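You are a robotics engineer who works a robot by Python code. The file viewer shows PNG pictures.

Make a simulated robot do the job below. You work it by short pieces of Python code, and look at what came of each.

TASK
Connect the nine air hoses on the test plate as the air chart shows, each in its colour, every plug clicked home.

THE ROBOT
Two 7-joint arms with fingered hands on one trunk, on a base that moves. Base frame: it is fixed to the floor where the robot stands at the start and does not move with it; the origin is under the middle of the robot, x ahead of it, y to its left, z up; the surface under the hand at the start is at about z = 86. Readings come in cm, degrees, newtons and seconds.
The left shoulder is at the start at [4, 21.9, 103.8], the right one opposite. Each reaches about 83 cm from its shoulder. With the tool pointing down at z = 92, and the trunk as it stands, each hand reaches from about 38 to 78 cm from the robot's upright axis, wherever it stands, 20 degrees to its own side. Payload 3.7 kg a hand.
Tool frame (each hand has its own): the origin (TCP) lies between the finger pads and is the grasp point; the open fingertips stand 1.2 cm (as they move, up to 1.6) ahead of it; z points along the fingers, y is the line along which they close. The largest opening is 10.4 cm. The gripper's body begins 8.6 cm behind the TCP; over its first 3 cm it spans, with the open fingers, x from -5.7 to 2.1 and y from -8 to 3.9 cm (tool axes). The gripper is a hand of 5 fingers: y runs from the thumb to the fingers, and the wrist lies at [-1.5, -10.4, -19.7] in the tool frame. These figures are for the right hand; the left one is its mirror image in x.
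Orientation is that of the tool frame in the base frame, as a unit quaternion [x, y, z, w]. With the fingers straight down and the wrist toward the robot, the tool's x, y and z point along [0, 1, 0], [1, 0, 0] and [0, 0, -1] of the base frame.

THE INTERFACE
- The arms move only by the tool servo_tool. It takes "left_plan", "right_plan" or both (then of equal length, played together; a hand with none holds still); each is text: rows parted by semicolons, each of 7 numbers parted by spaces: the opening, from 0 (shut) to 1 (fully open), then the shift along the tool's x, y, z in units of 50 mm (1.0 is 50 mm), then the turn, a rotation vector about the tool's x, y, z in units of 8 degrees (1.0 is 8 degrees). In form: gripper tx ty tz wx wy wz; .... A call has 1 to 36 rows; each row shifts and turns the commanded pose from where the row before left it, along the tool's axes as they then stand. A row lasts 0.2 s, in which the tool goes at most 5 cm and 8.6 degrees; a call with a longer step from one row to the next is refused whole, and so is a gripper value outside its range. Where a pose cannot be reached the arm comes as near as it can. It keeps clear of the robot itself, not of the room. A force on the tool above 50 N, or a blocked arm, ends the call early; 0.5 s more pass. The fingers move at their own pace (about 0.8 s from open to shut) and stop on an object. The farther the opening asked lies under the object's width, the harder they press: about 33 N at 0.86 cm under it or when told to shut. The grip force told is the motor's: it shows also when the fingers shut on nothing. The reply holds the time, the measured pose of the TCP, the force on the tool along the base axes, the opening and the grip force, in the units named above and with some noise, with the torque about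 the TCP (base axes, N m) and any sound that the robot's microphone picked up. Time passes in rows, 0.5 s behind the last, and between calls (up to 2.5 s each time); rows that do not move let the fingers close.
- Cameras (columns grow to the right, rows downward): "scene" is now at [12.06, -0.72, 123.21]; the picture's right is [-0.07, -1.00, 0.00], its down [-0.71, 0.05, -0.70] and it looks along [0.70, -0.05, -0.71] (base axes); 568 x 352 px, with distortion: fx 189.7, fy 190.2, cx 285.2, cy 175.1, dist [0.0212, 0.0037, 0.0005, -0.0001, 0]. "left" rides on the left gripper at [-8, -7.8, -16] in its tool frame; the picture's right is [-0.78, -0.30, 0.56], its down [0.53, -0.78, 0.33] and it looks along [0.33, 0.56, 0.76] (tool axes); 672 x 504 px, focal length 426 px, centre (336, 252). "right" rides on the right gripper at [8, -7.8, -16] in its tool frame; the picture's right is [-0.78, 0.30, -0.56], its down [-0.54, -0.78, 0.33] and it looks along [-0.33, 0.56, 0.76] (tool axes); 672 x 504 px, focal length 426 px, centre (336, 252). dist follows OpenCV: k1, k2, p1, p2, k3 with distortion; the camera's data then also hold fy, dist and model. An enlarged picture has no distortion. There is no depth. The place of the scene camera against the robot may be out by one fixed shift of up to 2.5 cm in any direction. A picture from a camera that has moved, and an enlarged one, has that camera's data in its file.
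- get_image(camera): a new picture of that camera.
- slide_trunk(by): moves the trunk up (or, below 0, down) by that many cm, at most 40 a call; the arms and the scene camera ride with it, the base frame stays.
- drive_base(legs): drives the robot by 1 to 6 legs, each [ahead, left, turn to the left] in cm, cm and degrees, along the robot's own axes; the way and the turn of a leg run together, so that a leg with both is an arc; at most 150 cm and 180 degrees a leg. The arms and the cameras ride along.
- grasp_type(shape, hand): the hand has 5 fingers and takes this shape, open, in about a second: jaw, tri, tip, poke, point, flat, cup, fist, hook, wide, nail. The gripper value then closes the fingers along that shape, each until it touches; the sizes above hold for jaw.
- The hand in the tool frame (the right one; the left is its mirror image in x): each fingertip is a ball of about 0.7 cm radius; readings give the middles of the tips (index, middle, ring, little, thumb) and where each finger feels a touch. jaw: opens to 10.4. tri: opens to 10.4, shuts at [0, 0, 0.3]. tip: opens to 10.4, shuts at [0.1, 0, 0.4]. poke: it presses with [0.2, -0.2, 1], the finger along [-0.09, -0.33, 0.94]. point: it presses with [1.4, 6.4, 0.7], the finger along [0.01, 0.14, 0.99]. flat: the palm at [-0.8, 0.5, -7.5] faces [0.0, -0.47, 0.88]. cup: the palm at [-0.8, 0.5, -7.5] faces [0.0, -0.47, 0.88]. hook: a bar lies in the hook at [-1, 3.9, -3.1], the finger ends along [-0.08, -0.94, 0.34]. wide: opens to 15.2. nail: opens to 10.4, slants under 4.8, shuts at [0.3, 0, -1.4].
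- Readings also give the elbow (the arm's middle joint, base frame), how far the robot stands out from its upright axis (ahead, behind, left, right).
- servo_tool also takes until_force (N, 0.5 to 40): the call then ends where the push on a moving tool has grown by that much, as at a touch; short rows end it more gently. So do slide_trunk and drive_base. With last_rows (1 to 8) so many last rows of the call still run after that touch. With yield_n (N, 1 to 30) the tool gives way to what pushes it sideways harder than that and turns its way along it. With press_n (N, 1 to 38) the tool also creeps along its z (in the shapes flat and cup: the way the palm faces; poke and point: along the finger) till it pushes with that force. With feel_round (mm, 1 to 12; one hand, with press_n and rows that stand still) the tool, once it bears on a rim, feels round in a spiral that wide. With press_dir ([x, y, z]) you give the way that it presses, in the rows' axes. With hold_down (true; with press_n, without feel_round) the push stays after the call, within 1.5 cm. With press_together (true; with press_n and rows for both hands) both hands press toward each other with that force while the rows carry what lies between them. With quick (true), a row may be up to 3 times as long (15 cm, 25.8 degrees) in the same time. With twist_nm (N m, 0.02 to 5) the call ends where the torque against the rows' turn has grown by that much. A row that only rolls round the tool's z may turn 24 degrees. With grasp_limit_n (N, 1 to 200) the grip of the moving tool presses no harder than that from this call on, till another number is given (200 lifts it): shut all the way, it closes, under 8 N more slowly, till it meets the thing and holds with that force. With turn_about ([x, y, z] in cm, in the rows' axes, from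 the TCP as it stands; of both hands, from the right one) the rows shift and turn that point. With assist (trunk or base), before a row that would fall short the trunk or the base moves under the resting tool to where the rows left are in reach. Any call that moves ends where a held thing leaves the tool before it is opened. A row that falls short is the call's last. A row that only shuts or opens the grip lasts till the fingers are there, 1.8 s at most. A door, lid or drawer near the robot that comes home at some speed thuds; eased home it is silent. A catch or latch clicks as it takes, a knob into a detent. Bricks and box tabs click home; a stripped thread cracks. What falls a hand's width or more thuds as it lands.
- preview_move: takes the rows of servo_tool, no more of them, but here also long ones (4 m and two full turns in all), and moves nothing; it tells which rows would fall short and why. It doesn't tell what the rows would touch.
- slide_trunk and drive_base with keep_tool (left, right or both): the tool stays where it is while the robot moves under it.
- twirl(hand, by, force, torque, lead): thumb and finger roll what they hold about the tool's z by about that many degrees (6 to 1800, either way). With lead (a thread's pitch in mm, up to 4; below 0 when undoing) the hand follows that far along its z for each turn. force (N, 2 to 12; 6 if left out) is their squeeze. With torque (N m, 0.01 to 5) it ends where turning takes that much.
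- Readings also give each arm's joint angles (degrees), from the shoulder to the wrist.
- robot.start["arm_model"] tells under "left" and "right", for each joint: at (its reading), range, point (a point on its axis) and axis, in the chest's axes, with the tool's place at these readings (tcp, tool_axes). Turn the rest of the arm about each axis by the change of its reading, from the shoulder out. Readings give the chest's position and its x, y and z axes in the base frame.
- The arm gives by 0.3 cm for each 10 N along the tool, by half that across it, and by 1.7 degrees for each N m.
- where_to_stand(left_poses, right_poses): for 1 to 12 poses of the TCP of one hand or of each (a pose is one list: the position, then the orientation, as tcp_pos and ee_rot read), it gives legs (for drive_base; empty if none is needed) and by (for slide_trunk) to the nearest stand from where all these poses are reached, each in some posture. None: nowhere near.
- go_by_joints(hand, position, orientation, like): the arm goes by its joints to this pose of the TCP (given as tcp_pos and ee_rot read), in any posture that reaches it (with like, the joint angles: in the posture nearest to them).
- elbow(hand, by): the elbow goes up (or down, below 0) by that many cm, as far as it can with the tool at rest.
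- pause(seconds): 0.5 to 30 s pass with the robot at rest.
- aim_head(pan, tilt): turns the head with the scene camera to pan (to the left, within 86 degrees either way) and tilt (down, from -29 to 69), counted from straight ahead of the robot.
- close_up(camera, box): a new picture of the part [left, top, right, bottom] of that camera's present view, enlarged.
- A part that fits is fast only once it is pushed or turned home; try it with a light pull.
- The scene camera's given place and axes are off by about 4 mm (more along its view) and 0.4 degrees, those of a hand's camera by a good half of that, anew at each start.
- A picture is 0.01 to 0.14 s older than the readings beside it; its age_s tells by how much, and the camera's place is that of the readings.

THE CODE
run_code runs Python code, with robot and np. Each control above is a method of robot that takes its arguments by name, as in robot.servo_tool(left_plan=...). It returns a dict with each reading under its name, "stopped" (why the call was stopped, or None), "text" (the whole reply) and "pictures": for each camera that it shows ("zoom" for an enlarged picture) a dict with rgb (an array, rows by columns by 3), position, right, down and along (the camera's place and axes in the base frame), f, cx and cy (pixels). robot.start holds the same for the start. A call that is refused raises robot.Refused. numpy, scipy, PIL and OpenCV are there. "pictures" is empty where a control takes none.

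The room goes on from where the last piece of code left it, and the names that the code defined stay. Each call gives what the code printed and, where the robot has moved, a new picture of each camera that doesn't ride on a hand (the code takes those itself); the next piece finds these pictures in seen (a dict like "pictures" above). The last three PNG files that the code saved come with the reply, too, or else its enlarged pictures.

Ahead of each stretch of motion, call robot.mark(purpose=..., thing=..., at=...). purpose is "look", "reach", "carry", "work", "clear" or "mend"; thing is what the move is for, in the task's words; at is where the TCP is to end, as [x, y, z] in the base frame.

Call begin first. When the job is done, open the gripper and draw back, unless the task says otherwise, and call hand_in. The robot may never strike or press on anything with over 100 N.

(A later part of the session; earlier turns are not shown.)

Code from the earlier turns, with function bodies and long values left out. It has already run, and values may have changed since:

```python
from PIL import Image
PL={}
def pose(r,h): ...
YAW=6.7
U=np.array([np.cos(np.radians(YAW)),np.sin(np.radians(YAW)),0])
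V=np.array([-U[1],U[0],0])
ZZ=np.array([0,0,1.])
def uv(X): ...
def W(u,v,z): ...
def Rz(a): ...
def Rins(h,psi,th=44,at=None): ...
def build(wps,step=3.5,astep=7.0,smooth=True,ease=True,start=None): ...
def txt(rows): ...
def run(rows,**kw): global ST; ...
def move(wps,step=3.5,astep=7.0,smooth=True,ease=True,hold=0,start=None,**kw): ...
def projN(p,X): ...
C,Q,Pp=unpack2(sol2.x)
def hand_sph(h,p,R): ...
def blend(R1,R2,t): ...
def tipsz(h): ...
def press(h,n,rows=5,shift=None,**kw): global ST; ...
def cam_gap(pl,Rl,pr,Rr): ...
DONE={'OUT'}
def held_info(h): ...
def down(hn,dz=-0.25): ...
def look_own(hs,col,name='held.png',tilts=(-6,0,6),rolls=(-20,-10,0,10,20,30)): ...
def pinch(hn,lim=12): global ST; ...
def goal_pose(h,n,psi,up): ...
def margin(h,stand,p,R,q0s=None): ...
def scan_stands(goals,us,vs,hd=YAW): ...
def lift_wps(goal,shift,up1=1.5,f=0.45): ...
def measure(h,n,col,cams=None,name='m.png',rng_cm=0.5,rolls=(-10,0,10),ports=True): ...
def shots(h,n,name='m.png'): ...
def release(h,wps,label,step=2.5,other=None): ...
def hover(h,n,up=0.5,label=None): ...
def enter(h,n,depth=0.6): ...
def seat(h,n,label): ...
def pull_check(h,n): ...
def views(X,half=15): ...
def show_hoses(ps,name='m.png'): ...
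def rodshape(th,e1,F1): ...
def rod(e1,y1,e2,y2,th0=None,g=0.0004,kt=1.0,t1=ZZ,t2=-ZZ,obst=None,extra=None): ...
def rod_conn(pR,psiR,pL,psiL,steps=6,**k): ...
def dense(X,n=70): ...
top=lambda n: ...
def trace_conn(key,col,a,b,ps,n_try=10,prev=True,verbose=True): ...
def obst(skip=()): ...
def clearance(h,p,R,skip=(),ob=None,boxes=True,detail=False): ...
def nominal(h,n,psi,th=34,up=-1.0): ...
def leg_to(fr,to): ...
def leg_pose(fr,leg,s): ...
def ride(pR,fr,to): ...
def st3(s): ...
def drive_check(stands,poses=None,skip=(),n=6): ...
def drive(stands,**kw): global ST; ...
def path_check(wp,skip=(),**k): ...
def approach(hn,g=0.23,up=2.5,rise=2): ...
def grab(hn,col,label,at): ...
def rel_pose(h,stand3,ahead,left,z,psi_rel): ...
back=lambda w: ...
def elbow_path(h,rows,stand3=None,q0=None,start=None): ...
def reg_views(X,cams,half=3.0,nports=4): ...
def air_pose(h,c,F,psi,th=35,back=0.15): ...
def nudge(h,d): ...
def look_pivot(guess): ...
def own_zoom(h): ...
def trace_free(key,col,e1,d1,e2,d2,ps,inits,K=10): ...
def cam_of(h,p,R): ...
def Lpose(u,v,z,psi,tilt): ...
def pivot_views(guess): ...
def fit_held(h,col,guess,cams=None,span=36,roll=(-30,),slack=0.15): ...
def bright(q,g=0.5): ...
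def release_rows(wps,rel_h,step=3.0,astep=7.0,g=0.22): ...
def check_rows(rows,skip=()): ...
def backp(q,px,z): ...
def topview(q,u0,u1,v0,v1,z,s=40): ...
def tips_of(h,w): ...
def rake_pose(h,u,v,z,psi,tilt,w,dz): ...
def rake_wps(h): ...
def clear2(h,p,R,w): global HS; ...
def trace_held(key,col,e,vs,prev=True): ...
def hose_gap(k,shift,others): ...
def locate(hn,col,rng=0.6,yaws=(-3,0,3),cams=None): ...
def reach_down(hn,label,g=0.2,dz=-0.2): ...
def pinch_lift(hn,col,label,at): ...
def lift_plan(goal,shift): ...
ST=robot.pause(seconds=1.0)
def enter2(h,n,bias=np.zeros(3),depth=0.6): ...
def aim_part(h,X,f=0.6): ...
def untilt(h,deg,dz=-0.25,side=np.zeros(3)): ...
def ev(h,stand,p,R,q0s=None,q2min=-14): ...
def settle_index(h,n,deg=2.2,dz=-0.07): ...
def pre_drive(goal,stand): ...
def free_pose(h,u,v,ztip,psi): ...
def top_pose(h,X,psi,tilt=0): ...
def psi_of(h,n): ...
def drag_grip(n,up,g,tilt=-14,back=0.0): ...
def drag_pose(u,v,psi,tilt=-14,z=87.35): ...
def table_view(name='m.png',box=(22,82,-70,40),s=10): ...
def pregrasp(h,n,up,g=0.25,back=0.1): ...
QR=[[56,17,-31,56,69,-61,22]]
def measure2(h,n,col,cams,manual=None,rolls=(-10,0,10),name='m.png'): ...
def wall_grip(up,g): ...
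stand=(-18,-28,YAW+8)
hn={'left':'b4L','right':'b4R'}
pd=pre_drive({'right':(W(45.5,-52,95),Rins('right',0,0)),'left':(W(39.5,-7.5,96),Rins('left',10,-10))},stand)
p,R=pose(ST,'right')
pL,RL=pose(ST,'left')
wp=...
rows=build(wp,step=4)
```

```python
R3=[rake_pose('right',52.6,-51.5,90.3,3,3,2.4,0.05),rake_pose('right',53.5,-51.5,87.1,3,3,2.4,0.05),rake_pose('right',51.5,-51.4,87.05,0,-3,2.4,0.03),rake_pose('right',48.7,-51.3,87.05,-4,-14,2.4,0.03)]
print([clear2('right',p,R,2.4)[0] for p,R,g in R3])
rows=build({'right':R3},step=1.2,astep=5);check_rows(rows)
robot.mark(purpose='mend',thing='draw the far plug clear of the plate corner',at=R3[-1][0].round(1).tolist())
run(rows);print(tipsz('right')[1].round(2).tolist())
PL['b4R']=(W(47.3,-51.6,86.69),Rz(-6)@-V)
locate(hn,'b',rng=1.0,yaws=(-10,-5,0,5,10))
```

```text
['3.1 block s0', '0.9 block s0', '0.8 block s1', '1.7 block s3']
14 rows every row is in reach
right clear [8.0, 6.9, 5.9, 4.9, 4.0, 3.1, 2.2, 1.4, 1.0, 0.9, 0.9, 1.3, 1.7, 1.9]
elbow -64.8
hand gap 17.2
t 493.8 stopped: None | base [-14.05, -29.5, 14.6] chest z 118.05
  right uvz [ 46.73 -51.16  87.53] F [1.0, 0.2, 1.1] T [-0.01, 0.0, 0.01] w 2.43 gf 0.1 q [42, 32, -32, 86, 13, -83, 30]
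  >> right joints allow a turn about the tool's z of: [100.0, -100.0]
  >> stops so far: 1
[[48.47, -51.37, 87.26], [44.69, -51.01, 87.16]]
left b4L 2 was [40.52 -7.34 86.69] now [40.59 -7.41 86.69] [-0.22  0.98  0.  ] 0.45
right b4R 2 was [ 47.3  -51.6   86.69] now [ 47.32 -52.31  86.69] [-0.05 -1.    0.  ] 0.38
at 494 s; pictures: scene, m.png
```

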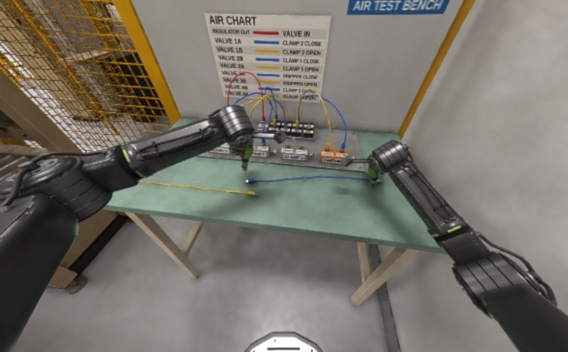

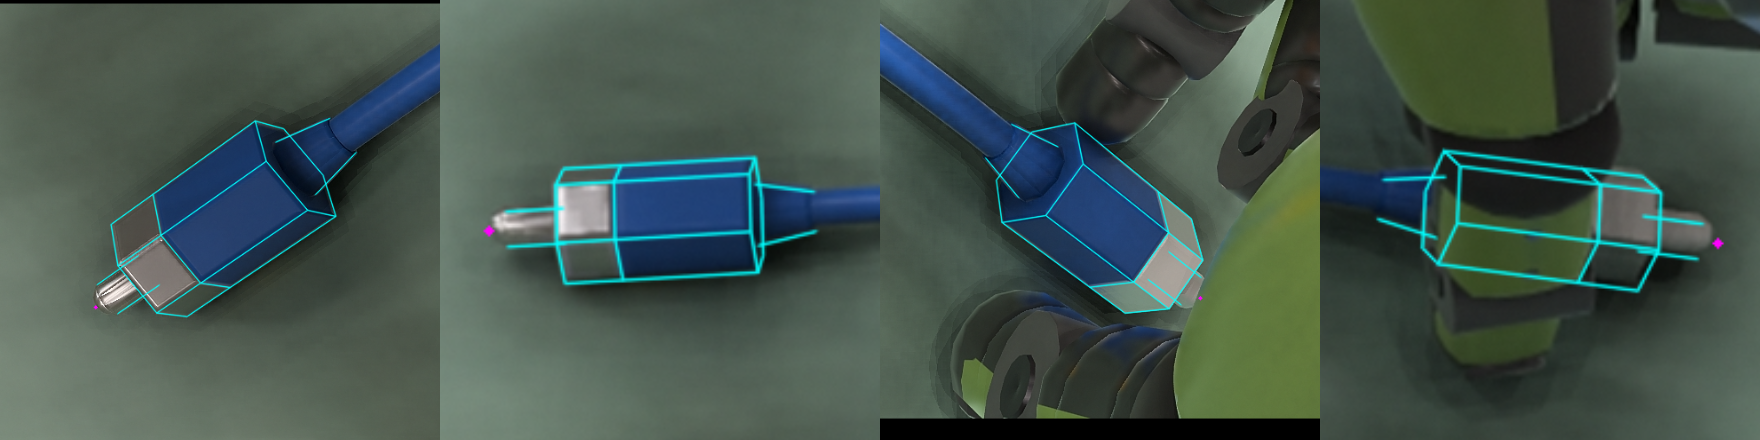

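```python
PL['b4L']=(PL['b4L'][0],Rz(11)@V)
G={h:pregrasp(h,n,-0.2,g=0.19) for h,n in hn.items()}
cl=[clear2(h,*G[h][:2],2.0) for h in hn];gap=cam_gap(*G['left'][:2],*G['right'][:2]);print(cl,gap)
S,r_=hand_sph('left',*G['left'][:2]);print('to y3R',(np.linalg.norm(S-PL['y3R'][0],axis=1)-r_-1.2).min())
p,R=pose(ST,'right');pL,RL=pose(ST,'left');aL=pregrasp('left','b4L',1.6,g=0.19);aR=pregrasp('right','b4R',0.5,g=0.19)
wp={'left':[(pL*0.35+0.65*aL[0]+ZZ,blend(RL,aL[1],0.7),0.19),aL,G['left']],
    'right':[(pregrasp('right','b4R',0.65)[0]+0.2*V,blend(R,aR[1],0.6),0.19),aR,G['right']]}
rows=build(wp,step=1.6,astep=7)
for h in rows: rows[h]+=[[0.19,0,0,0,0,0,0]]
r=robot.preview_move(**{h+'_plan':txt(v) for h,v in rows.items()});print(r['text'][:200])
if 'every row is in reach' in r['text'] and gap>1 and all(float(c[0].split()[0])>-0.05 for c in cl):
    robot.mark(purpose='reach',thing='both plugs of the blue hose',at=G['right'][0].round(1).tolist())
    run(rows)
    for h in hn: print(h,'err',uv(pose(ST,h)[0]-G[h][0]),tipsz(h)[1].round(2).tolist())
    Image.fromarray(np.hstack([bright(own_zoom(h),0.75) for h in hn])).save('m.png')
```

```text
[('5.9 block s7', np.float64(7.68)), ('0.4 block s6', np.float64(2.17))] 2.0966019314783226
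to y3R 1.0814062514763545
every row is in reach
left fingertips at the last pose, as now bent (base frame): [[43.1, -2.2, 86.6], [41.9, -6.4, 90.3], [41.5, -6.3, 92.1], [41.2, -6.2, 93.3], [39.4, -3.6, 86.6]]
right fingertips 
t 496.5 stopped: None | base [-14.05, -29.5, 14.6] chest z 117.94
  left uvz [40.74 -7.99 86.91] F [-0.2, -0.8, 4.5] T [0.05, 0.0, 0.02] w 2.05 gf 0.0 q [74, -3, -102, 54, 25, -97, 50]
  right uvz [ 47.45 -51.9   86.95] F [0.1, 1.1, 5.0] T [0.0, 0.09, -0.01] w 2.08 gf 0.1 q [50, 21, -54, 69, -14, -93, 25]
  >> left_touch: [[-0.38, 1.85, 1.21], -, -, -, [-0.23, -2.05, 1.24]]
  >> right_touch: [-, -, -, -, [0.09, -2.05, 1.26]]
  >> left joints allow a turn about the tool's z of: [80.0, -30.0]
  >> right joints allow a turn about the tool's z of: [50.0, -90.0]
  >> stops so far: 1
left err [ 0.05 -0.21  0.21] [[42.25, -7.33, 86.76], [38.91, -7.98, 86.79]]
right err [0.09 0.03 0.25] [[49.21, -52.28, 86.77], [45.74, -52.16, 86.79]]
at 496 s; pictures: scene, m.png
```

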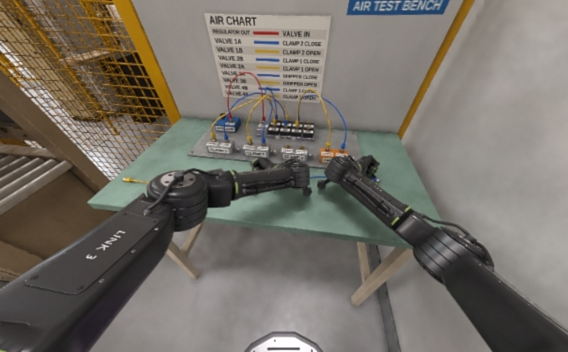

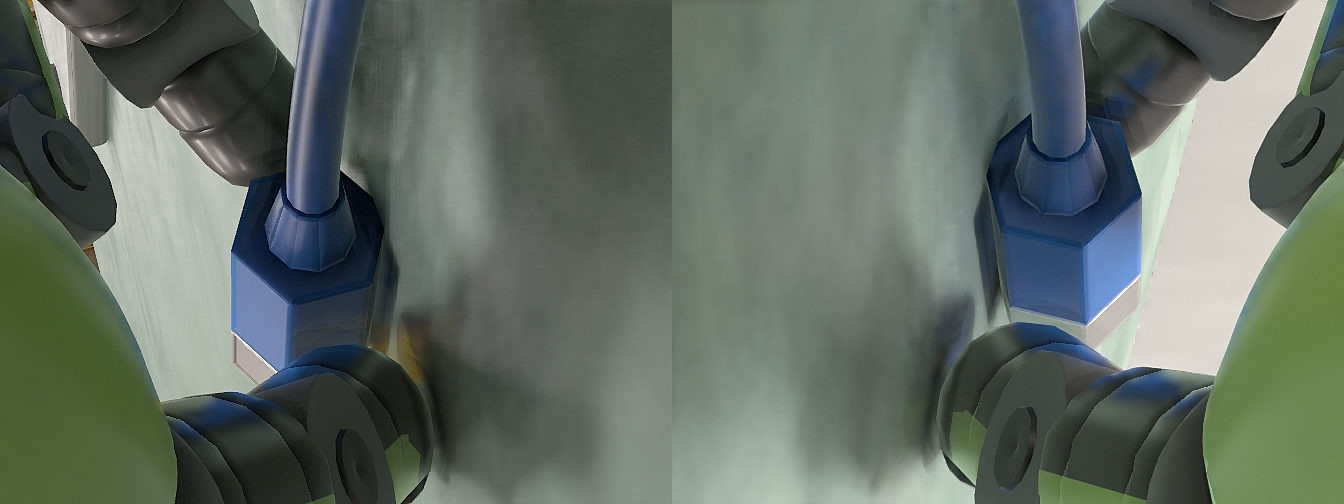

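```python
for psi in (0,15,25,35,42):
    g=nominal('right','4B',psi,38,-1.2);S,r_=hand_sph('right',*g)
    print('4B',psi,clearance('right',*g,skip=('4B',),detail=True),'| w/o 3A',clearance('right',*g,skip=('4B','3A'),detail=True),'umax',(S@U+r_).max().round(1))
for psi in (-15,-8,0,5):
    g=nominal('right','4A',psi,38,-1.2);S,r_=hand_sph('right',*g)
    print('4A',psi,clearance('right',*g,skip=('4A',),detail=True),'| w/o 3A',clearance('right',*g,skip=('4A','3A'),detail=True),'umax',(S@U+r_).max().round(1))
for n in ('C3C','C3O'):
    print(n,[(psi,clearance('left',*nominal('left',n,psi,38,-1.2),skip=(n,),detail=True)) for psi in (0,15,30,45,60)])
for stand in [(6,-30,YAW+15),(7,-34,YAW+18),(4,-30,YAW+12)]:
    print(stand,'R4B',ev('right',stand,*nominal('right','4B',32,38),QR),'hi',ev('right',stand,*nominal('right','4B',32,38,20),QR),'R4A',ev('right',stand,*nominal('right','4A',2,38),QR))
    print('    C3C',ev('left',stand,*nominal('left','C3C',25,38)),'C3O',ev('left',stand,*nominal('left','C3O',45,38)))
g1=nominal('right','4B',32,38);g2=nominal('left','C3C',25,38);print(cam_gap(*g2,*g1))
```

```text
4B 0 -2.1 hose 3A s73 | w/o 3A 0.4 hose 3B s76 umax 76.8
4B 15 1.0 block s0 | w/o 3A 1.0 block s0 umax 77.6
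4B 25 1.0 block s0 | w/o 3A 1.0 block s0 umax 78.9
4B 35 1.0 block s0 | w/o 3A 1.0 block s0 umax 80.1
4B 42 1.0 block s0 | w/o 3A 1.0 block s0 umax 80.8
4A -15 -2.9 hose 3A s74 | w/o 3A 0.5 hose 3B s76 umax 81.0
4A -8 -1.1 hose 3A s74 | w/o 3A 1.0 block s0 umax 81.3
4A 0 1.0 block s0 | w/o 3A 1.0 block s0 umax 81.6
4A 5 1.0 block s0 | w/o 3A 1.0 block s0 umax 81.8
C3C [(0, '1.0 block s0'), (15, '1.0 block s0'), (30, '1.0 block s0'), (45, '1.0 block s0'), (60, '1.0 block s0')]
C3O [(0, '-1.3 hose 1A s65'), (15, '-0.6 hose 1A s63'), (30, '1.0 block s0'), (45, '1.0 block s0'), (60, '1.0 block s0')]
(6, -30, 21.7) R4B (46, [44, -55, 103], [57, 23, -30, 56, 76, -68, 3]) hi (30, [47, -53, 114], [79, 22, -30, 55, 76, -85, 16]) R4A (48, [43, -56, 101], [53, 25, -35, 68, 50, -55, 45])
    C3C (38, [28, 9, 105], [65, 22, -79, 106, 26, -66, 111]) C3O (32, [30, 10, 111], [78, 23, -95, 110, 25, -78, 140])
(7, -34, 24.7) R4B (47, [45, -57, 102], [54, 24, -30, 62, 73, -66, 10]) hi (32, [49, -56, 113], [77, 24, -30, 61, 74, -83, 23]) R4A (48, [44, -58, 101], [51, 25, -35, 72, 45, -56, 52])
    C3C (36, [25, 6, 102], [57, 23, -69, 108, 27, -66, 99]) C3O (32, [25, 8, 105], [63, 27, -78, 112, 20, -79, 122])
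(4, -30, 18.7) R4B (38, [42, -52, 106], [64, 15, -31, 40, 77, -67, -6]) hi (33, [45, -51, 117], [86, 15, -31, 38, 76, -82, 7]) R4A (41, [41, -53, 103], [59, 18, -36, 56, 52, -53, 37])
    C3C (40, [28, 9, 106], [65, 24, -79, 104, 27, -65, 111]) C3O (33, [27, 9, 105], [63, 25, -77, 108, 18, -82, 125])
11.88676620187022
at 496 s; pictures: none, as the robot has not moved
```

```python
pinch_lift(hn,'b','blue hose to VALVE 4B and CLAMP 3 CLOSE',nominal('right','4B',28,38,1.5)[0])
```

```text
t 497.4 stopped: None | base [-14.05, -29.5, 14.6] chest z 117.93
  left uvz [40.73 -7.94 86.92] F [1.2, 0.8, 2.6] T [0.04, 0.01, 0.01] w 1.13 gf 12.0 q [74, -3, -102, 54, 25, -97, 50]
  right uvz [ 47.46 -51.83  86.85] F [1.3, -0.9, 6.1] T [-0.07, -0.12, 0.01] w 1.24 gf 12.1 q [50, 21, -54, 69, -15, -93, 25]
  >> left_touch: [[-0.06, 1.05, 0.59], -, -, -, [0.02, -0.8, 0.3]]
  >> right_touch: [[0.12, 1.22, 0.75], -, -, -, [-0.01, -0.74, 0.51]]
  >> left joints allow a turn about the tool's z of: [80.0, -30.0]
  >> right joints allow a turn about the tool's z of: [50.0, -90.0]
  >> stops so far: 1
left [[-0.04, 1.27, 0.42], [0.08, -1.32, 0.31]]
right [[0.02, 1.46, 0.32], [-0.18, -1.26, 0.24]]
t 498.8 stopped: None | base [-14.05, -29.5, 14.6] chest z 117.73
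  left uvz [40.59 -8.26 88.91] F [0.3, 0.2, 0.6] T [-0.02, 0.0, -0.01] w 0.98 gf 5.1 q [75, -1, -98, 57, 22, -100, 47]
  right uvz [ 47.5  -51.8   88.83] F [-0.8, -0.6, -0.2] T [0.01, 0.03, -0.02] w 1.24 gf 5.4 q [52, 22, -55, 72, -13, -96, 24]
  >> left_touch: [[0.11, 0.82, 0.29], -, -, -, [-0.11, -0.8, 0.34]]
  >> right_touch: [[-0.04, 0.76, 0.33], -, -, -, [0.16, -0.67, 0.39]]
  >> left joints allow a turn about the tool's z of: [80.0, -30.0]
  >> right joints allow a turn about the tool's z of: [60.0, -90.0]
  >> stops so far: 1
   err left [-0.2  -0.03 -0.21] 
   err right [ 0.03 -0.26 -0.22] 
left theta 38 side -6 | n-off plug 0.18 tips [0.33 0.13] | along 0.30 y 0.18 roll -10 [4.0]
right theta 37 side -1 | n-off plug 0.35 tips [0.35 0.15] | along 0.28 y 0.24 roll 7 [4.9]
at 499 s; pictures: scene, held.png
```

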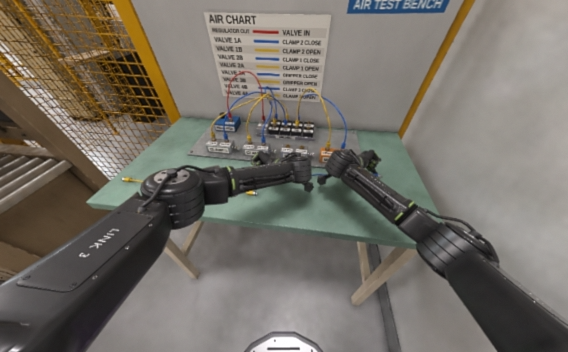

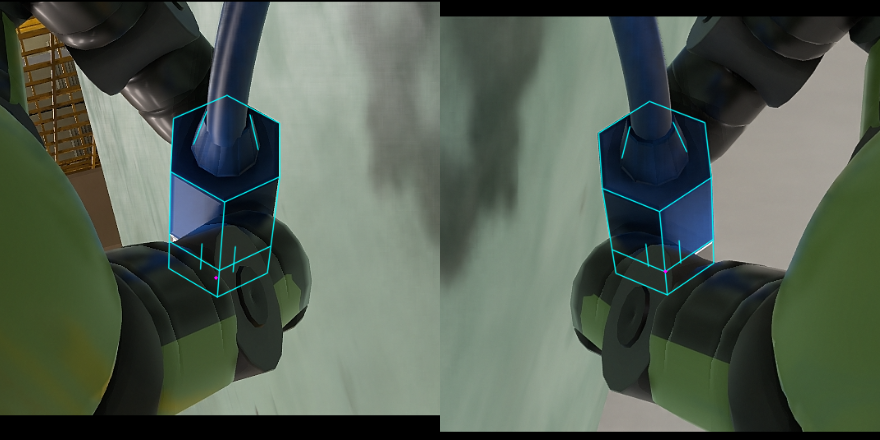

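```python
stand=(6,-30,YAW+15)
goal={'right':free_pose('right',72.5,-30.5,112.5,27),'left':free_pose('left',51,-18.5,105,25)}
def high_lift(goal,stand):
    pd=pre_drive(goal,stand);wp=lift_plan(pd,np.zeros(3))
    for h in wp:
        p,R=pose(ST,h);m=p+(pd[h][0]-p)*0.19;m[2]=p[2]+10;m2=p+(pd[h][0]-p)*0.62;m2[2]=p[2]+(pd[h][0][2]-p[2])*0.85
        wp[h]=[wp[h][0],(m,blend(R,pd[h][1],0.5),0),(m2,blend(R,pd[h][1],0.88),0),wp[h][2]]
    print('chords',[round(np.linalg.norm(a[0]-b[0]),1) for a,b in zip(wp['left'],wp['right'])])
    rows=build(wp,step=2.8,astep=6);check_rows(rows)
    drive_check([stand],poses={h:wp[h][-1][:2] for h in wp},n=10);return wp
wp=high_lift(goal,stand)
```

```text
right [[47.5, -51.4, 90.8], [47.8, -46.8, 111.3], [48.4, -36.8, 115.3]]
left [[40.7, -8.6, 90.9], [36.6, -12.7, 105.0], [28.4, -21.7, 107.9]]
chords [np.float64(43.3), np.float64(39.3), np.float64(30.6), np.float64(26.1)]
18 rows every row is in reach
right clear [2.7, 3.9, 4.8, 5.5, 6.4, 7.0, 7.8, 8.7, 9.0, 9.3, 9.7, 10.2, 11.0, 11.9, 12.5, 12.1, 12.0, 12.1]
left clear [7.3, 8.3, 9.1, 10.1, 11.2, 12.4, 13.4, 13.8, 14.4, 15.4, 16.4, 17.5, 18.6, 19.9, 21.7, 24.0, 25.8, 26.6]
elbow -59.9
hand gap 1.8
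drive clearance {'right': [10.4, 8.9, 7.5, 6.4, 5.7, 5.6, 5.8, 6.2, 6.0, 3.6], 'left': [24.5, 22.4, 20.3, 18.3, 16.2, 14.2, 12.2, 10.2, 8.2, 6.1]}
at 499 s; pictures: scene
```

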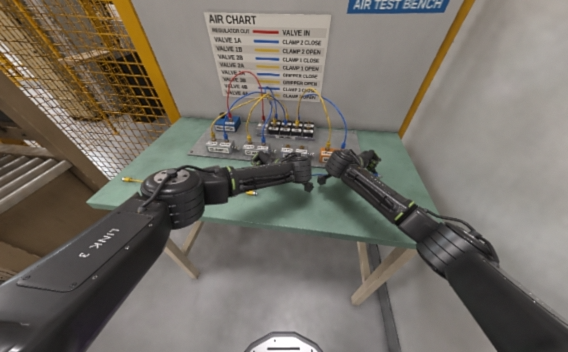

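```python
move(wp,step=2.8,astep=6)
if not ST['stopped']:
    look_own(['left','right'],'b',rolls=(-10,0,10))
    if all(float(held_info(h).split()[1])<50 for h in hn):
        drive([stand])
        gR=goal_pose('right','4B',27,0.8);gL=free_pose('left',53,-21,98,25);pL,RL=pose(ST,'left')
        wp={'right':[(gR[0]+11*ZZ-4*V+1.2*U,gR[1],0),(gR[0]+3.5*ZZ-2.2*V+0.6*U,gR[1],0),(*gR,0)],'left':[(pL*0.55+0.45*gL[0],blend(RL,gL[1],0.45),0),(pL*0.15+0.85*gL[0],gL[1],0),(*gL,0)]}
        rows=build(wp,step=2.2,astep=5);check_rows(rows,skip=('4B',))
```

```text
t 502.8 stopped: None | base [-14.05, -29.5, 14.6] chest z 118.11
  right uvz [ 48.32 -36.38 115.4 ] F [-0.2, -1.0, -0.8] T [0.02, -0.01, 0.02] w 1.17 gf 5.9 q [73, 16, -5, 62, 53, -97, 15]
  left uvz [ 28.53 -21.52 107.83] F [0.0, 0.2, -0.6] T [0.01, 0.01, 0.01] w 0.98 gf 5.4 q [61, 28, -51, 128, 36, -90, 95]
  >> left_touch: [[0.1, 0.89, 0.29], -, -, -, [-0.11, -0.71, 0.45]]
  >> right_touch: [[-0.03, 0.88, 0.21], -, -, -, [-0.08, -0.67, 0.46]]
  >> left joints allow a turn about the tool's z of: [70.0, -80.0]
  >> right joints allow a turn about the tool's z of: [80.0, -50.0]
  >> stops so far: 1
   err right [-0.1   0.41  0.09] deg 0.2
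   err left [ 0.13  0.19 -0.05] deg 0.3
left theta 37 side -1 | n-off plug 0.37 tips [0.33 0.12] | along 0.37 y 0.17 roll -10 [5.3]
right theta 39 side 4 | n-off plug 0.21 tips [0.36 0.01] | along 0.26 y 0.28 roll 3 [5.3]
t 505.3 stopped: None | base [9.55, -29.02, 21.8] chest z 118.16
  left uvz [ 51.04 -18.14 107.84] F [-0.5, 0.0, -0.9] T [-0.03, -0.01, 0.0] w 0.92 gf 5.5 q [61, 28, -51, 128, 36, -90, 95]
  right uvz [ 72.31 -30.51 115.37] F [-0.3, -0.1, -1.0] T [0.0, -0.01, 0.02] w 1.16 gf 5.1 q [73, 16, -5, 62, 53, -97, 15]
  >> left_touch: [[0.09, 0.8, 0.26], -, -, -, [-0.08, -0.82, 0.37]]
  >> right_touch: [[-0.02, 0.89, 0.25], -, -, -, [0.12, -0.7, 0.47]]
  >> stops so far: 1
  base uv [  6.1  -29.94   0.  ]
11 rows every row is in reach
right clear [3.6, 3.3, 2.9, 2.1, 2.2, 2.8, 3.0, 3.2, 3.5, 3.7, 3.0]
left clear [5.6, 5.6, 5.6, 5.5, 5.5, 5.4, 5.4, 5.5, 5.6, 5.8, 5.8]
elbow -51.0
hand gap 18.0
at 506 s; pictures: scene, held.png
```

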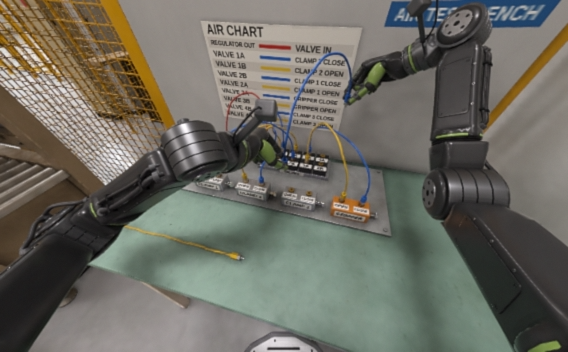

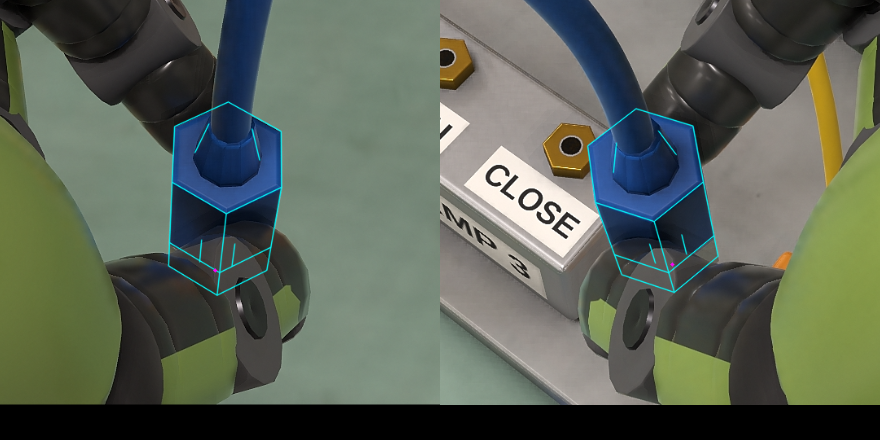

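```python
robot.mark(purpose='carry',thing='blue plug to VALVE 4B',at=gR[0].round(1).tolist())
move(wp,step=2.2,astep=5)
if not ST['stopped']: measure('right','4B','b');
```

```text
t 508.1 stopped: None | base [9.55, -29.02, 21.8] chest z 118.16
  right uvz [ 72.02 -26.89  95.26] F [-0.5, -0.1, 0.0] T [0.02, -0.01, 0.0] w 1.16 gf 5.3 q [53, 12, -5, 60, 52, -82, 6]
  left uvz [ 52.62 -20.88 100.94] F [0.1, 0.2, -0.4] T [0.02, 0.03, -0.03] w 0.92 gf 5.2 q [55, 24, -57, 122, 29, -85, 96]
  >> left_touch: [[0.13, 0.67, 0.31], -, -, -, [0.04, -0.76, 0.4]]
  >> right_touch: [[0.0, 0.92, 0.32], -, -, -, [0.12, -0.68, 0.37]]
  >> left joints allow a turn about the tool's z of: [60.0, -90.0]
  >> right joints allow a turn about the tool's z of: [80.0, -40.0]
  >> stops so far: 1
   err right [ 0.17 -0.08 -0.02] deg 0.4
   err left [-0.05 -0.14 -0.02] deg 0.3
right ['right:0 0.00', 'scene:3 0.09', 'left:3 0.08'] [4.9, 4.9, 7.3] theta 39 side 4 | n-off plug 0.23 tips [0.36 0.1 ] | along 0.23 y 0.23 roll 7 | axis [-0.01  0.01 -1.  ] tip-port [ 0.11 -0.05  0.88]
at 508 s; pictures: scene, m.png
```

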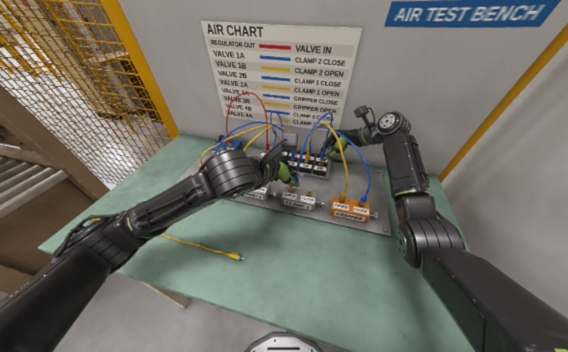

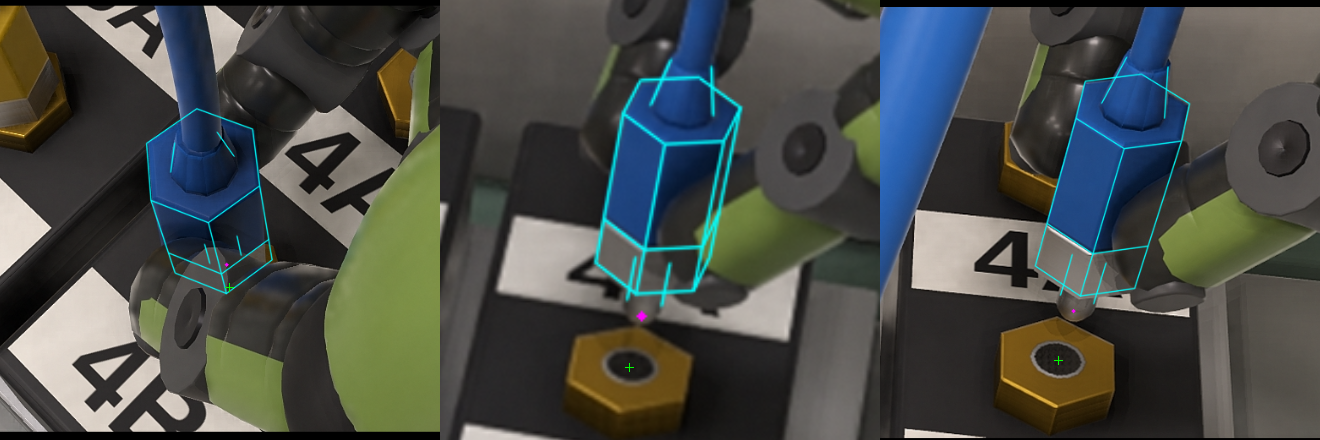

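```python
ok=seat('right','4B','blue plug into VALVE 4B');print(ok)
shots('right','4B')
```

```text
t 508.8 stopped: None | base [9.55, -29.02, 21.8] chest z 118.16
  right uvz [ 71.81 -26.79  94.59] F [-0.9, 0.2, -0.9] T [0.01, 0.0, 0.02] w 1.16 gf 5.5 q [52, 12, -6, 60, 51, -81, 6]
  >> left_touch: [[0.16, 0.65, 0.25], -, -, -, [-0.02, -0.82, 0.35]]
  >> right_touch: [[0.03, 0.91, 0.29], -, -, -, [0.09, -0.73, 0.41]]
  >> right joints allow a turn about the tool's z of: [90.0, -40.0]
  >> stops so far: 1
   err right [-0.07  0.01 -0.09] deg 0.4
   tip-port [-0.08 -0.    0.21]
t 509.9 stopped: None | base [9.55, -29.02, 21.8] chest z 117.97
  right uvz [ 71.75 -26.91  94.04] F [1.2, 1.1, 2.6] T [0.02, -0.05, 0.04] w 1.24 gf 10.0 q [52, 12, -6, 60, 51, -80, 6]
  >> left_touch: [[0.13, 0.71, 0.3], -, -, -, [0.04, -0.76, 0.36]]
  >> right_touch: [[-0.09, 0.94, 0.32], -, -, -, [-0.01, -0.66, 0.29]]
  >> right joints allow a turn about the tool's z of: [80.0, -40.0]
  >> stops so far: 1
   err right [-0.11 -0.11  0.26] deg 0.3
   tip-port [-0.12 -0.11 -0.34]
t 511.9 stopped: None | base [9.55, -29.02, 21.8] chest z 118.11
  right uvz [ 71.98 -26.79  93.02] F [-0.3, -0.7, 18.3] T [0.08, -0.01, 0.08] w 1.15 gf 21.3 q [51, 12, -5, 58, 52, -78, 3]
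  >> left_touch: [[0.05, 0.72, 0.33], -, -, -, [0.03, -0.81, 0.38]]
  >> right_touch: [[0.0, 0.81, 0.3], -, -, -, [0.13, -0.68, 0.34]]
  >> right joints allow a turn about the tool's z of: [80.0, -40.0]
  >> heard: snap
  >> stops so far: 1
   moved [ 0.23  0.12 -1.02]
   tip-port [ 0.13  0.06 -1.35]
t 513.1 stopped: None | base [9.56, -29.02, 21.8] chest z 118.07
  right uvz [ 71.63 -26.78  93.16] F [2.4, 1.1, -6.4] T [0.02, -0.02, 0.02] w 0.96 gf 22.1 q [51, 12, -6, 60, 51, -80, 5]
  >> left_touch: [[0.09, 0.77, 0.33], -, -, -, [-0.01, -0.66, 0.37]]
  >> right_touch: [[-0.09, 0.88, 0.32], -, -, -, [0.08, -0.66, 0.28]]
  >> right joints allow a turn about the tool's z of: [80.0, -40.0]
  >> stops so far: 1
   pull 6.4 N, rose 0.14
True
at 513 s; pictures: scene, m.png
```

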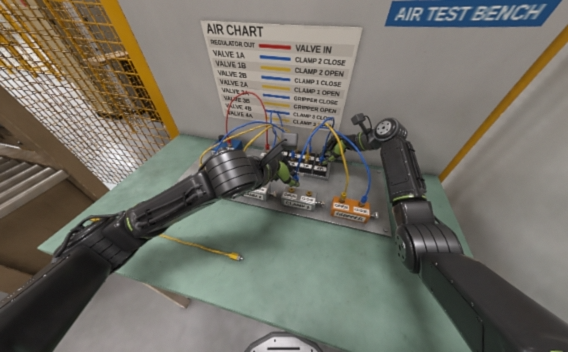

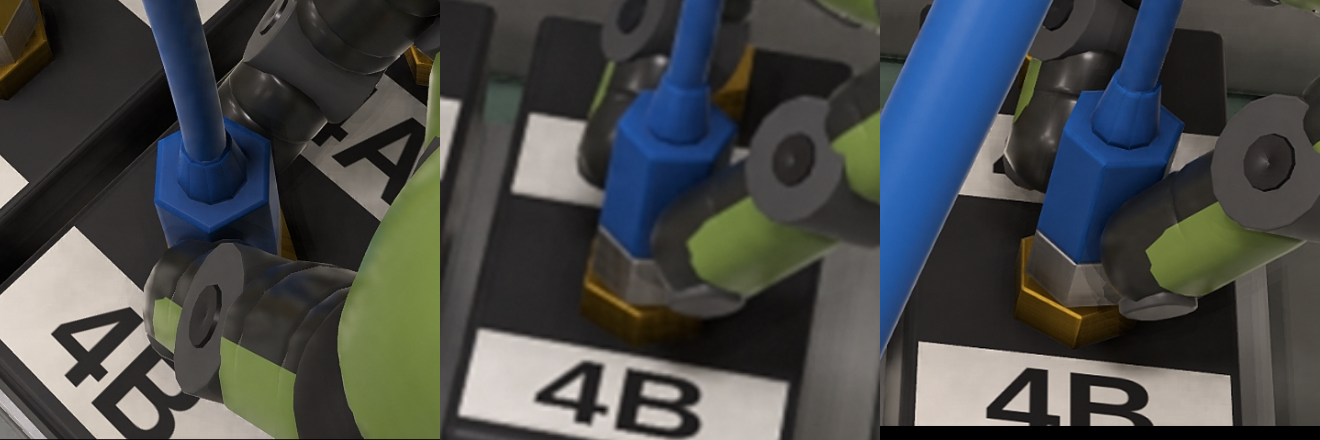

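```python
DONE.add('4B')
pr=W(69,-43,101);Rr=Rins('right',58,30);pL,RL=pose(ST,'left');gL=goal_pose('left','C3C',25,0.8)
print(projN(cam_of('right',pr,Rr),Q['C3C']))
wps={'right':[(W(73,-35,99),Rins('right',36,36),0.22),(pr,Rr,0.22)],'left':[(gL[0]+2.2*ZZ+0.6*V-0.8*U,gL[1],0),(*gL,0)]}
rows,wp=release_rows(wps,['right'],step=2.2,astep=6);check_rows(rows,skip=('4B','C3C'))
r=robot.preview_move(**{h+'_plan':txt(v) for h,v in rows.items()});e=elbow_path('right',rows['right'])[0][:,1].min()
if 'every row is in reach' in r['text'] and e>-72:
    robot.mark(purpose='carry',thing='blue plug to CLAMP 3 CLOSE (right hand lets go of VALVE 4B)',at=gL[0].round(1).tolist())
    run(rows)
    if not ST['stopped']: measure('left','C3C','b');
```

```text
[118.17 196.12]
13 rows every row is in reach
right clear [0.3, 0.3, 1.2, 2.7, 2.7, 2.4, 2.1, 2.1, 2.6, 3.1, 3.8, 4.3, 4.5]
left clear [5.9, 5.9, 6.0, 6.2, 6.1, 5.8, 5.6, 5.2, 4.7, 4.2, 3.8, 3.4, 3.2]
elbow -56.8
hand gap 18.2
t 516.9 stopped: None | base [9.55, -29.02, 21.8] chest z 118.02
  right uvz [ 69.34 -42.92 100.82] F [0.0, -0.6, 1.0] T [0.01, 0.0, 0.02] w 2.38 gf 0.0 q [65, 26, -5, 46, 65, -106, -31]
  left uvz [ 56.65 -24.67  95.51] F [0.0, 0.1, -0.6] T [-0.03, 0.0, 0.02] w 0.97 gf 5.6 q [52, 17, -62, 108, 22, -76, 94]
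  >> left_touch: [[0.11, 0.78, 0.29], -, -, -, [0.01, -0.74, 0.48]]
  >> left joints allow a turn about the tool's z of: [360.0, -100.0]
  >> right joints allow a turn about the tool's z of: [140.0, -20.0]
  >> stops so far: 1
left ['left:0 0.00', 'scene:1 0.11', 'right:1 0.16'] [4.6, 2.8, 6.7] theta 34 side -2 | n-off plug 0.15 tips [0.31 0.11] | along 0.39 y 0.10 roll -12 | axis [ 0.01 -0.05 -1.  ] tip-port [-0.33 -0.19  0.91]
at 517 s; pictures: scene, m.png
```

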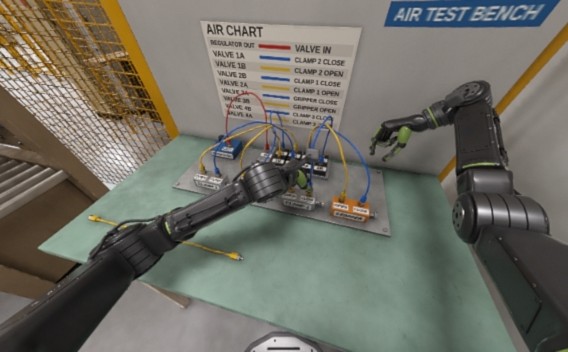

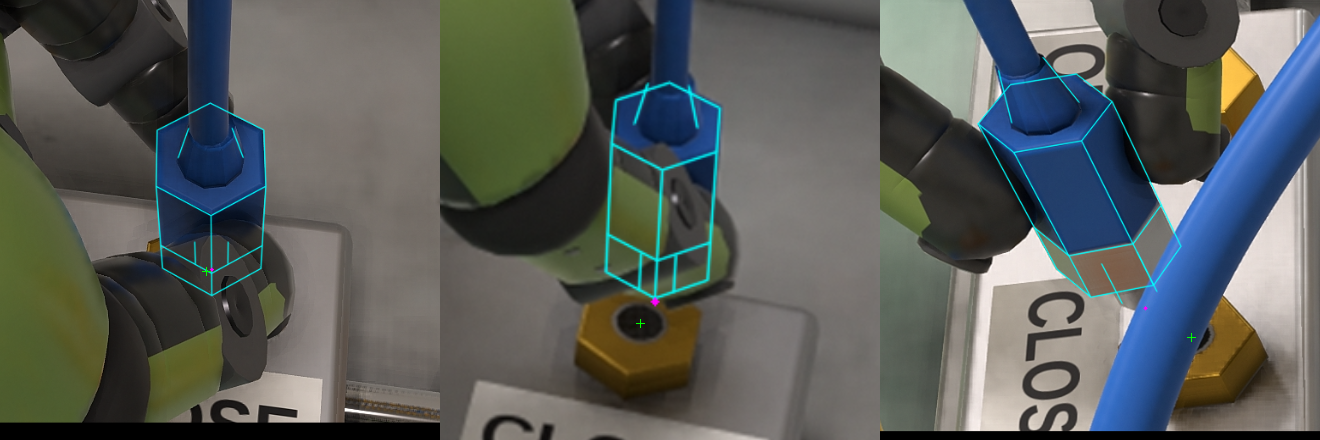

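```python
ok=seat('left','C3C','blue plug into CLAMP 3 CLOSE');print(ok)
shots('left','C3C')
```

```text
t 517.8 stopped: None | base [9.55, -29.02, 21.8] chest z 118.02
  left uvz [ 56.95 -24.43  94.82] F [0.0, -0.3, -0.8] T [-0.02, -0.01, 0.02] w 0.97 gf 5.2 q [53, 16, -63, 107, 21, -78, 93]
  >> left_touch: [[-0.01, 0.74, 0.26], -, -, -, [-0.08, -0.65, 0.35]]
  >> left joints allow a turn about the tool's z of: [70.0, -110.0]
  >> stops so far: 1
   err left [-0.05  0.2  -0.09] deg 0.1
   tip-port [-0.05  0.2   0.21]
t 518.9 stopped: None | base [9.55, -29.02, 21.8] chest z 118.2
  left uvz [ 57.04 -24.63  94.15] F [0.5, 0.2, 3.0] T [-0.03, -0.04, 0.01] w 1.03 gf 9.2 q [52, 16, -64, 106, 20, -76, 94]
  >> left_touch: [[0.0, 0.7, 0.33], -, -, -, [-0.19, -0.62, 0.4]]
  >> left joints allow a turn about the tool's z of: [360.0, -110.0]
  >> stops so far: 1
   err left [ 0.06 -0.06  0.14] deg 0.1
   tip-port [ 0.05 -0.   -0.46]
t 521.0 stopped: None | base [9.55, -29.02, 21.8] chest z 118.17
  left uvz [ 57.05 -24.63  93.69] F [-4.3, 1.6, 19.2] T [-0.05, 0.0, -0.02] w 0.89 gf 22.0 q [51, 16, -64, 106, 19, -75, 94]
  >> left_touch: [[-0.19, 0.75, 0.24], -, -, -, [-0.21, -0.68, 0.34]]
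  >> left joints allow a turn about the tool's z of: [360.0, -110.0]
  >> stops so far: 1
   moved [ 0.01 -0.   -0.46]
   tip-port [ 0.1  -0.04 -0.92]
NO SNAP
False
at 521 s; pictures: scene, m.png
```

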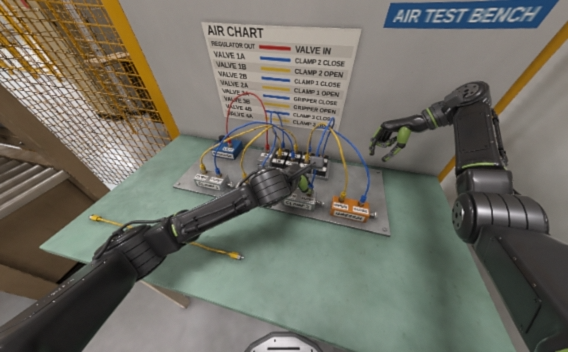

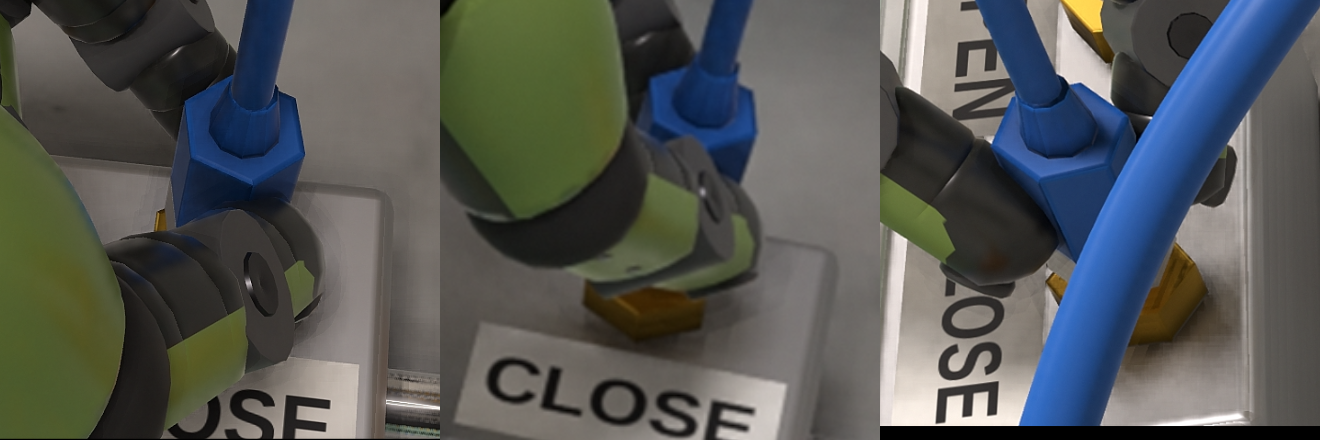

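```python
measure('left','C3C','b',rolls=(-15,0,15));print(ST['left_fingertips'],uv(np.array(ST['left_force'])))
```

```text
left ['left:0 0.00', 'scene:0 0.00', 'right:1 0.06'] [4.4, 3.5, 4.5] theta 41 side -2 | n-off plug 0.43 tips [0.42 0.23] | along 0.20 y 0.14 roll -16 | axis [-0.04  0.1  -0.99] tip-port [ 0.09  0.01 -0.55]
[[-0.23, 1.07, 0.38], [0.8, -0.2, -5.86], [2.47, -0.39, -6.49], [3.64, -0.62, -7.05], [-0.14, -1.02, 0.19]] [-4.08  2.09 19.2 ]
at 521 s; pictures: m.png
```

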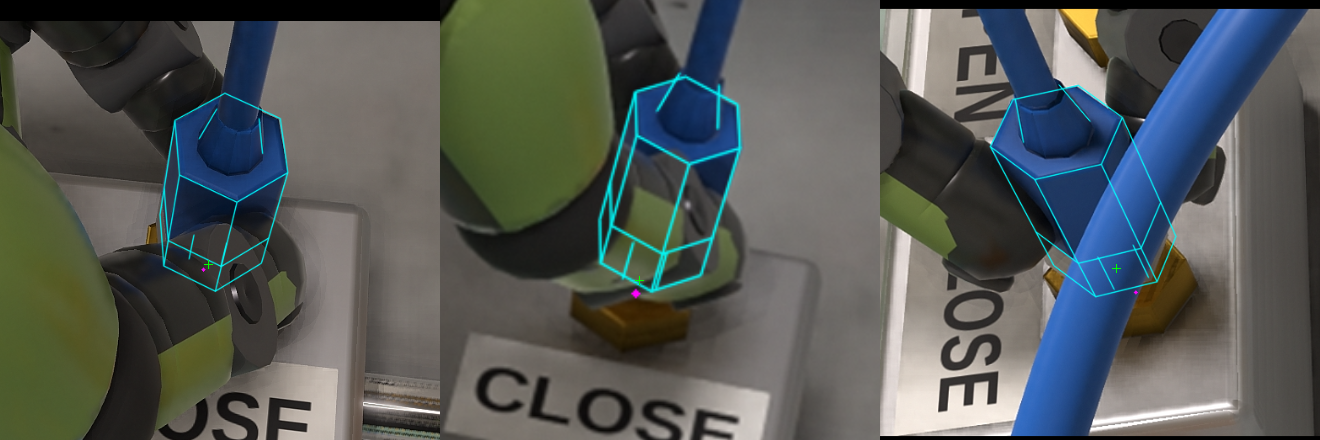

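```python
press('left',23,8,shift=-0.33*U+0.33*V,grasp_limit_n=23)
if 'snap' in ST['text']: pull_check('left','blue plug in CLAMP 3 CLOSE')
shots('left','C3C')
```

```text
t 522.8 stopped: None | base [9.55, -29.02, 21.8] chest z 118.17
  left uvz [ 56.77 -24.29  93.05] F [0.2, 1.7, 22.1] T [-0.04, -0.11, -0.05] w 0.96 gf 22.7 q [50, 17, -64, 106, 18, -74, 94]
  >> left_touch: [[-0.21, 0.67, 0.32], -, -, -, [-0.43, -0.74, 0.38]]
  >> left joints allow a turn about the tool's z of: [360.0, -110.0]
  >> heard: snap
  >> stops so far: 1
   moved [-0.27  0.34 -0.64]
t 523.9 stopped: None | base [9.56, -29.03, 21.8] chest z 118.05
  left uvz [ 56.83 -24.33  93.4 ] F [1.7, -0.7, -7.6] T [0.0, -0.02, 0.01] w 0.86 gf 22.7 q [51, 16, -63, 107, 19, -76, 93]
  >> left_touch: [[-0.21, 0.74, 0.34], -, -, -, [-0.18, -0.67, 0.34]]
  >> left joints allow a turn about the tool's z of: [360.0, -110.0]
  >> stops so far: 1
   pull 7.6 N, rose 0.35
at 524 s; pictures: scene, m.png
```

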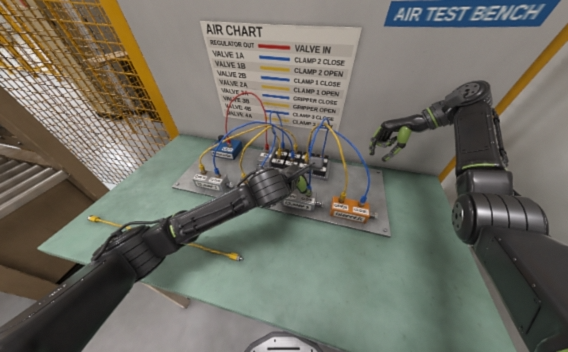

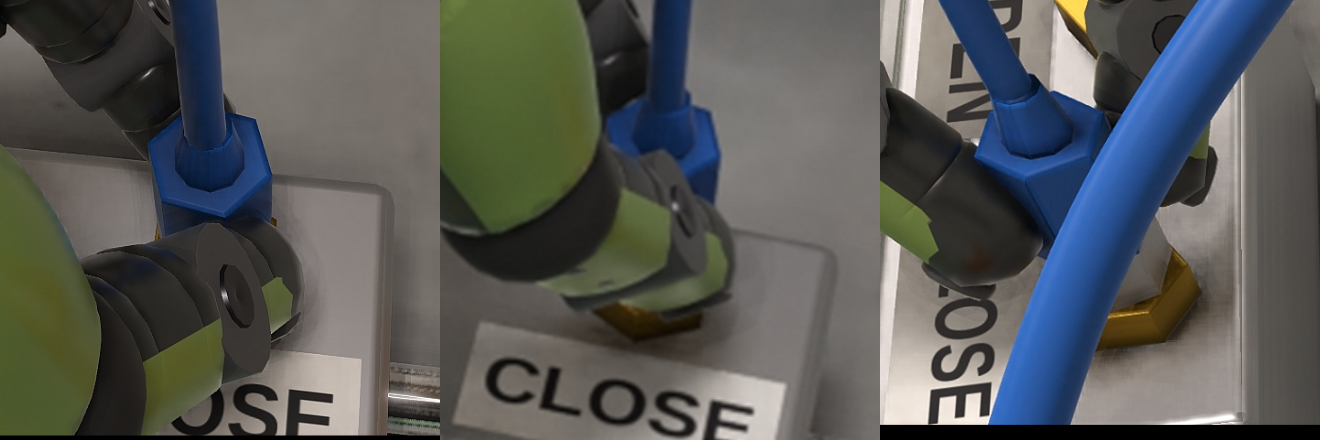

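```python
DONE.add('C3C')
vs=views(W(66,-27,102),17)
trace_conn('4B','b','4B','C3C',vs,n_try=5);trace_conn('3A','b','3A','GC',vs,n_try=0);trace_conn('3B','y','3B','GO',vs,n_try=1);show_hoses(vs)
pR,RR=pose(ST,'right')
wps={'left':[(W(50,-19.5,98.5),Rins('left',25,32),0.22),(W(45,-8,99),Rins('left',20,15),0.22),(W(45,4,98),Rins('left',15,0),0.22)],
     'right':[(pR-1*V,blend(RR,Rins('right',15,0),0.2),0.22),(W(67.5,-45,100),blend(RR,Rins('right',15,0),0.6),0.22),(W(65,-46,99),Rins('right',15,0),0.22)]}
rows,wp=release_rows(wps,['left'],step=3.5);check_rows(rows,skip=('C3C',))
legs=[(-12,-22,YAW+9),(-22,13.3,YAW)]
drive_check(legs,poses={h:wp[h][-1][:2] for h in wp},n=8)
```

```text
4B 8.3 [[72.0, -26.5, 95.0], [72.0, -26.6, 99.2], [70.9, -26.7, 103.3], [69.6, -26.7, 107.4], [67.5, -26.4, 111.0], [64.0, -25.3, 112.5], [60.6, -24.1, 110.6], [58.5, -23.6, 107.0], [57.3, -23.9, 102.8], [57.0, -24.5, 98.5]]
3A 4.7 [[76.8, -21.3, 95.0], [76.2, -22.0, 98.9], [74.9, -23.3, 102.8], [72.7, -25.2, 105.7], [69.7, -27.9, 107.1], [66.8, -30.9, 107.5], [64.0, -34.0, 106.8], [61.5, -36.8, 105.0], [59.3, -38.9, 102.2], [57.6, -39.9, 98.5]]
3B 4.7 [[72.0, -21.3, 95.0], [71.8, -21.3, 99.2], [71.1, -21.8, 103.4], [69.8, -23.0, 107.2], [67.4, -25.0, 109.9], [64.1, -27.5, 110.7], [61.0, -29.8, 109.4], [58.7, -31.8, 106.5], [57.5, -33.4, 102.7], [57.2, -34.3, 98.5]]
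14 rows every row is in reach
left clear [0.4, 0.4, 1.0, 2.3, 4.9, 6.3, 6.3, 5.9, 6.2, 6.3, 6.6, 7.8, 7.7, 7.5]
right clear [4.5, 4.5, 4.5, 4.8, 5.1, 5.6, 6.6, 7.5, 8.5, 8.3, 7.8, 7.3, 6.9, 6.8]
elbow -62.1
hand gap 22.1
drive clearance {'left': [9.5, 11.3, 13.1, 14.8, 16.4, 18.0, 19.7, 21.3, 22.1, 23.0, 23.7, 24.4, 25.1, 26.2, 27.6, 29.3], 'right': [5.8, 5.2, 4.3, 3.6, 4.0, 5.2, 7.0, 9.0, 10.4, 11.7, 13.2, 15.4, 16.7, 18.1, 20.0, 21.4]}
at 524 s; pictures: scene, m.png
```

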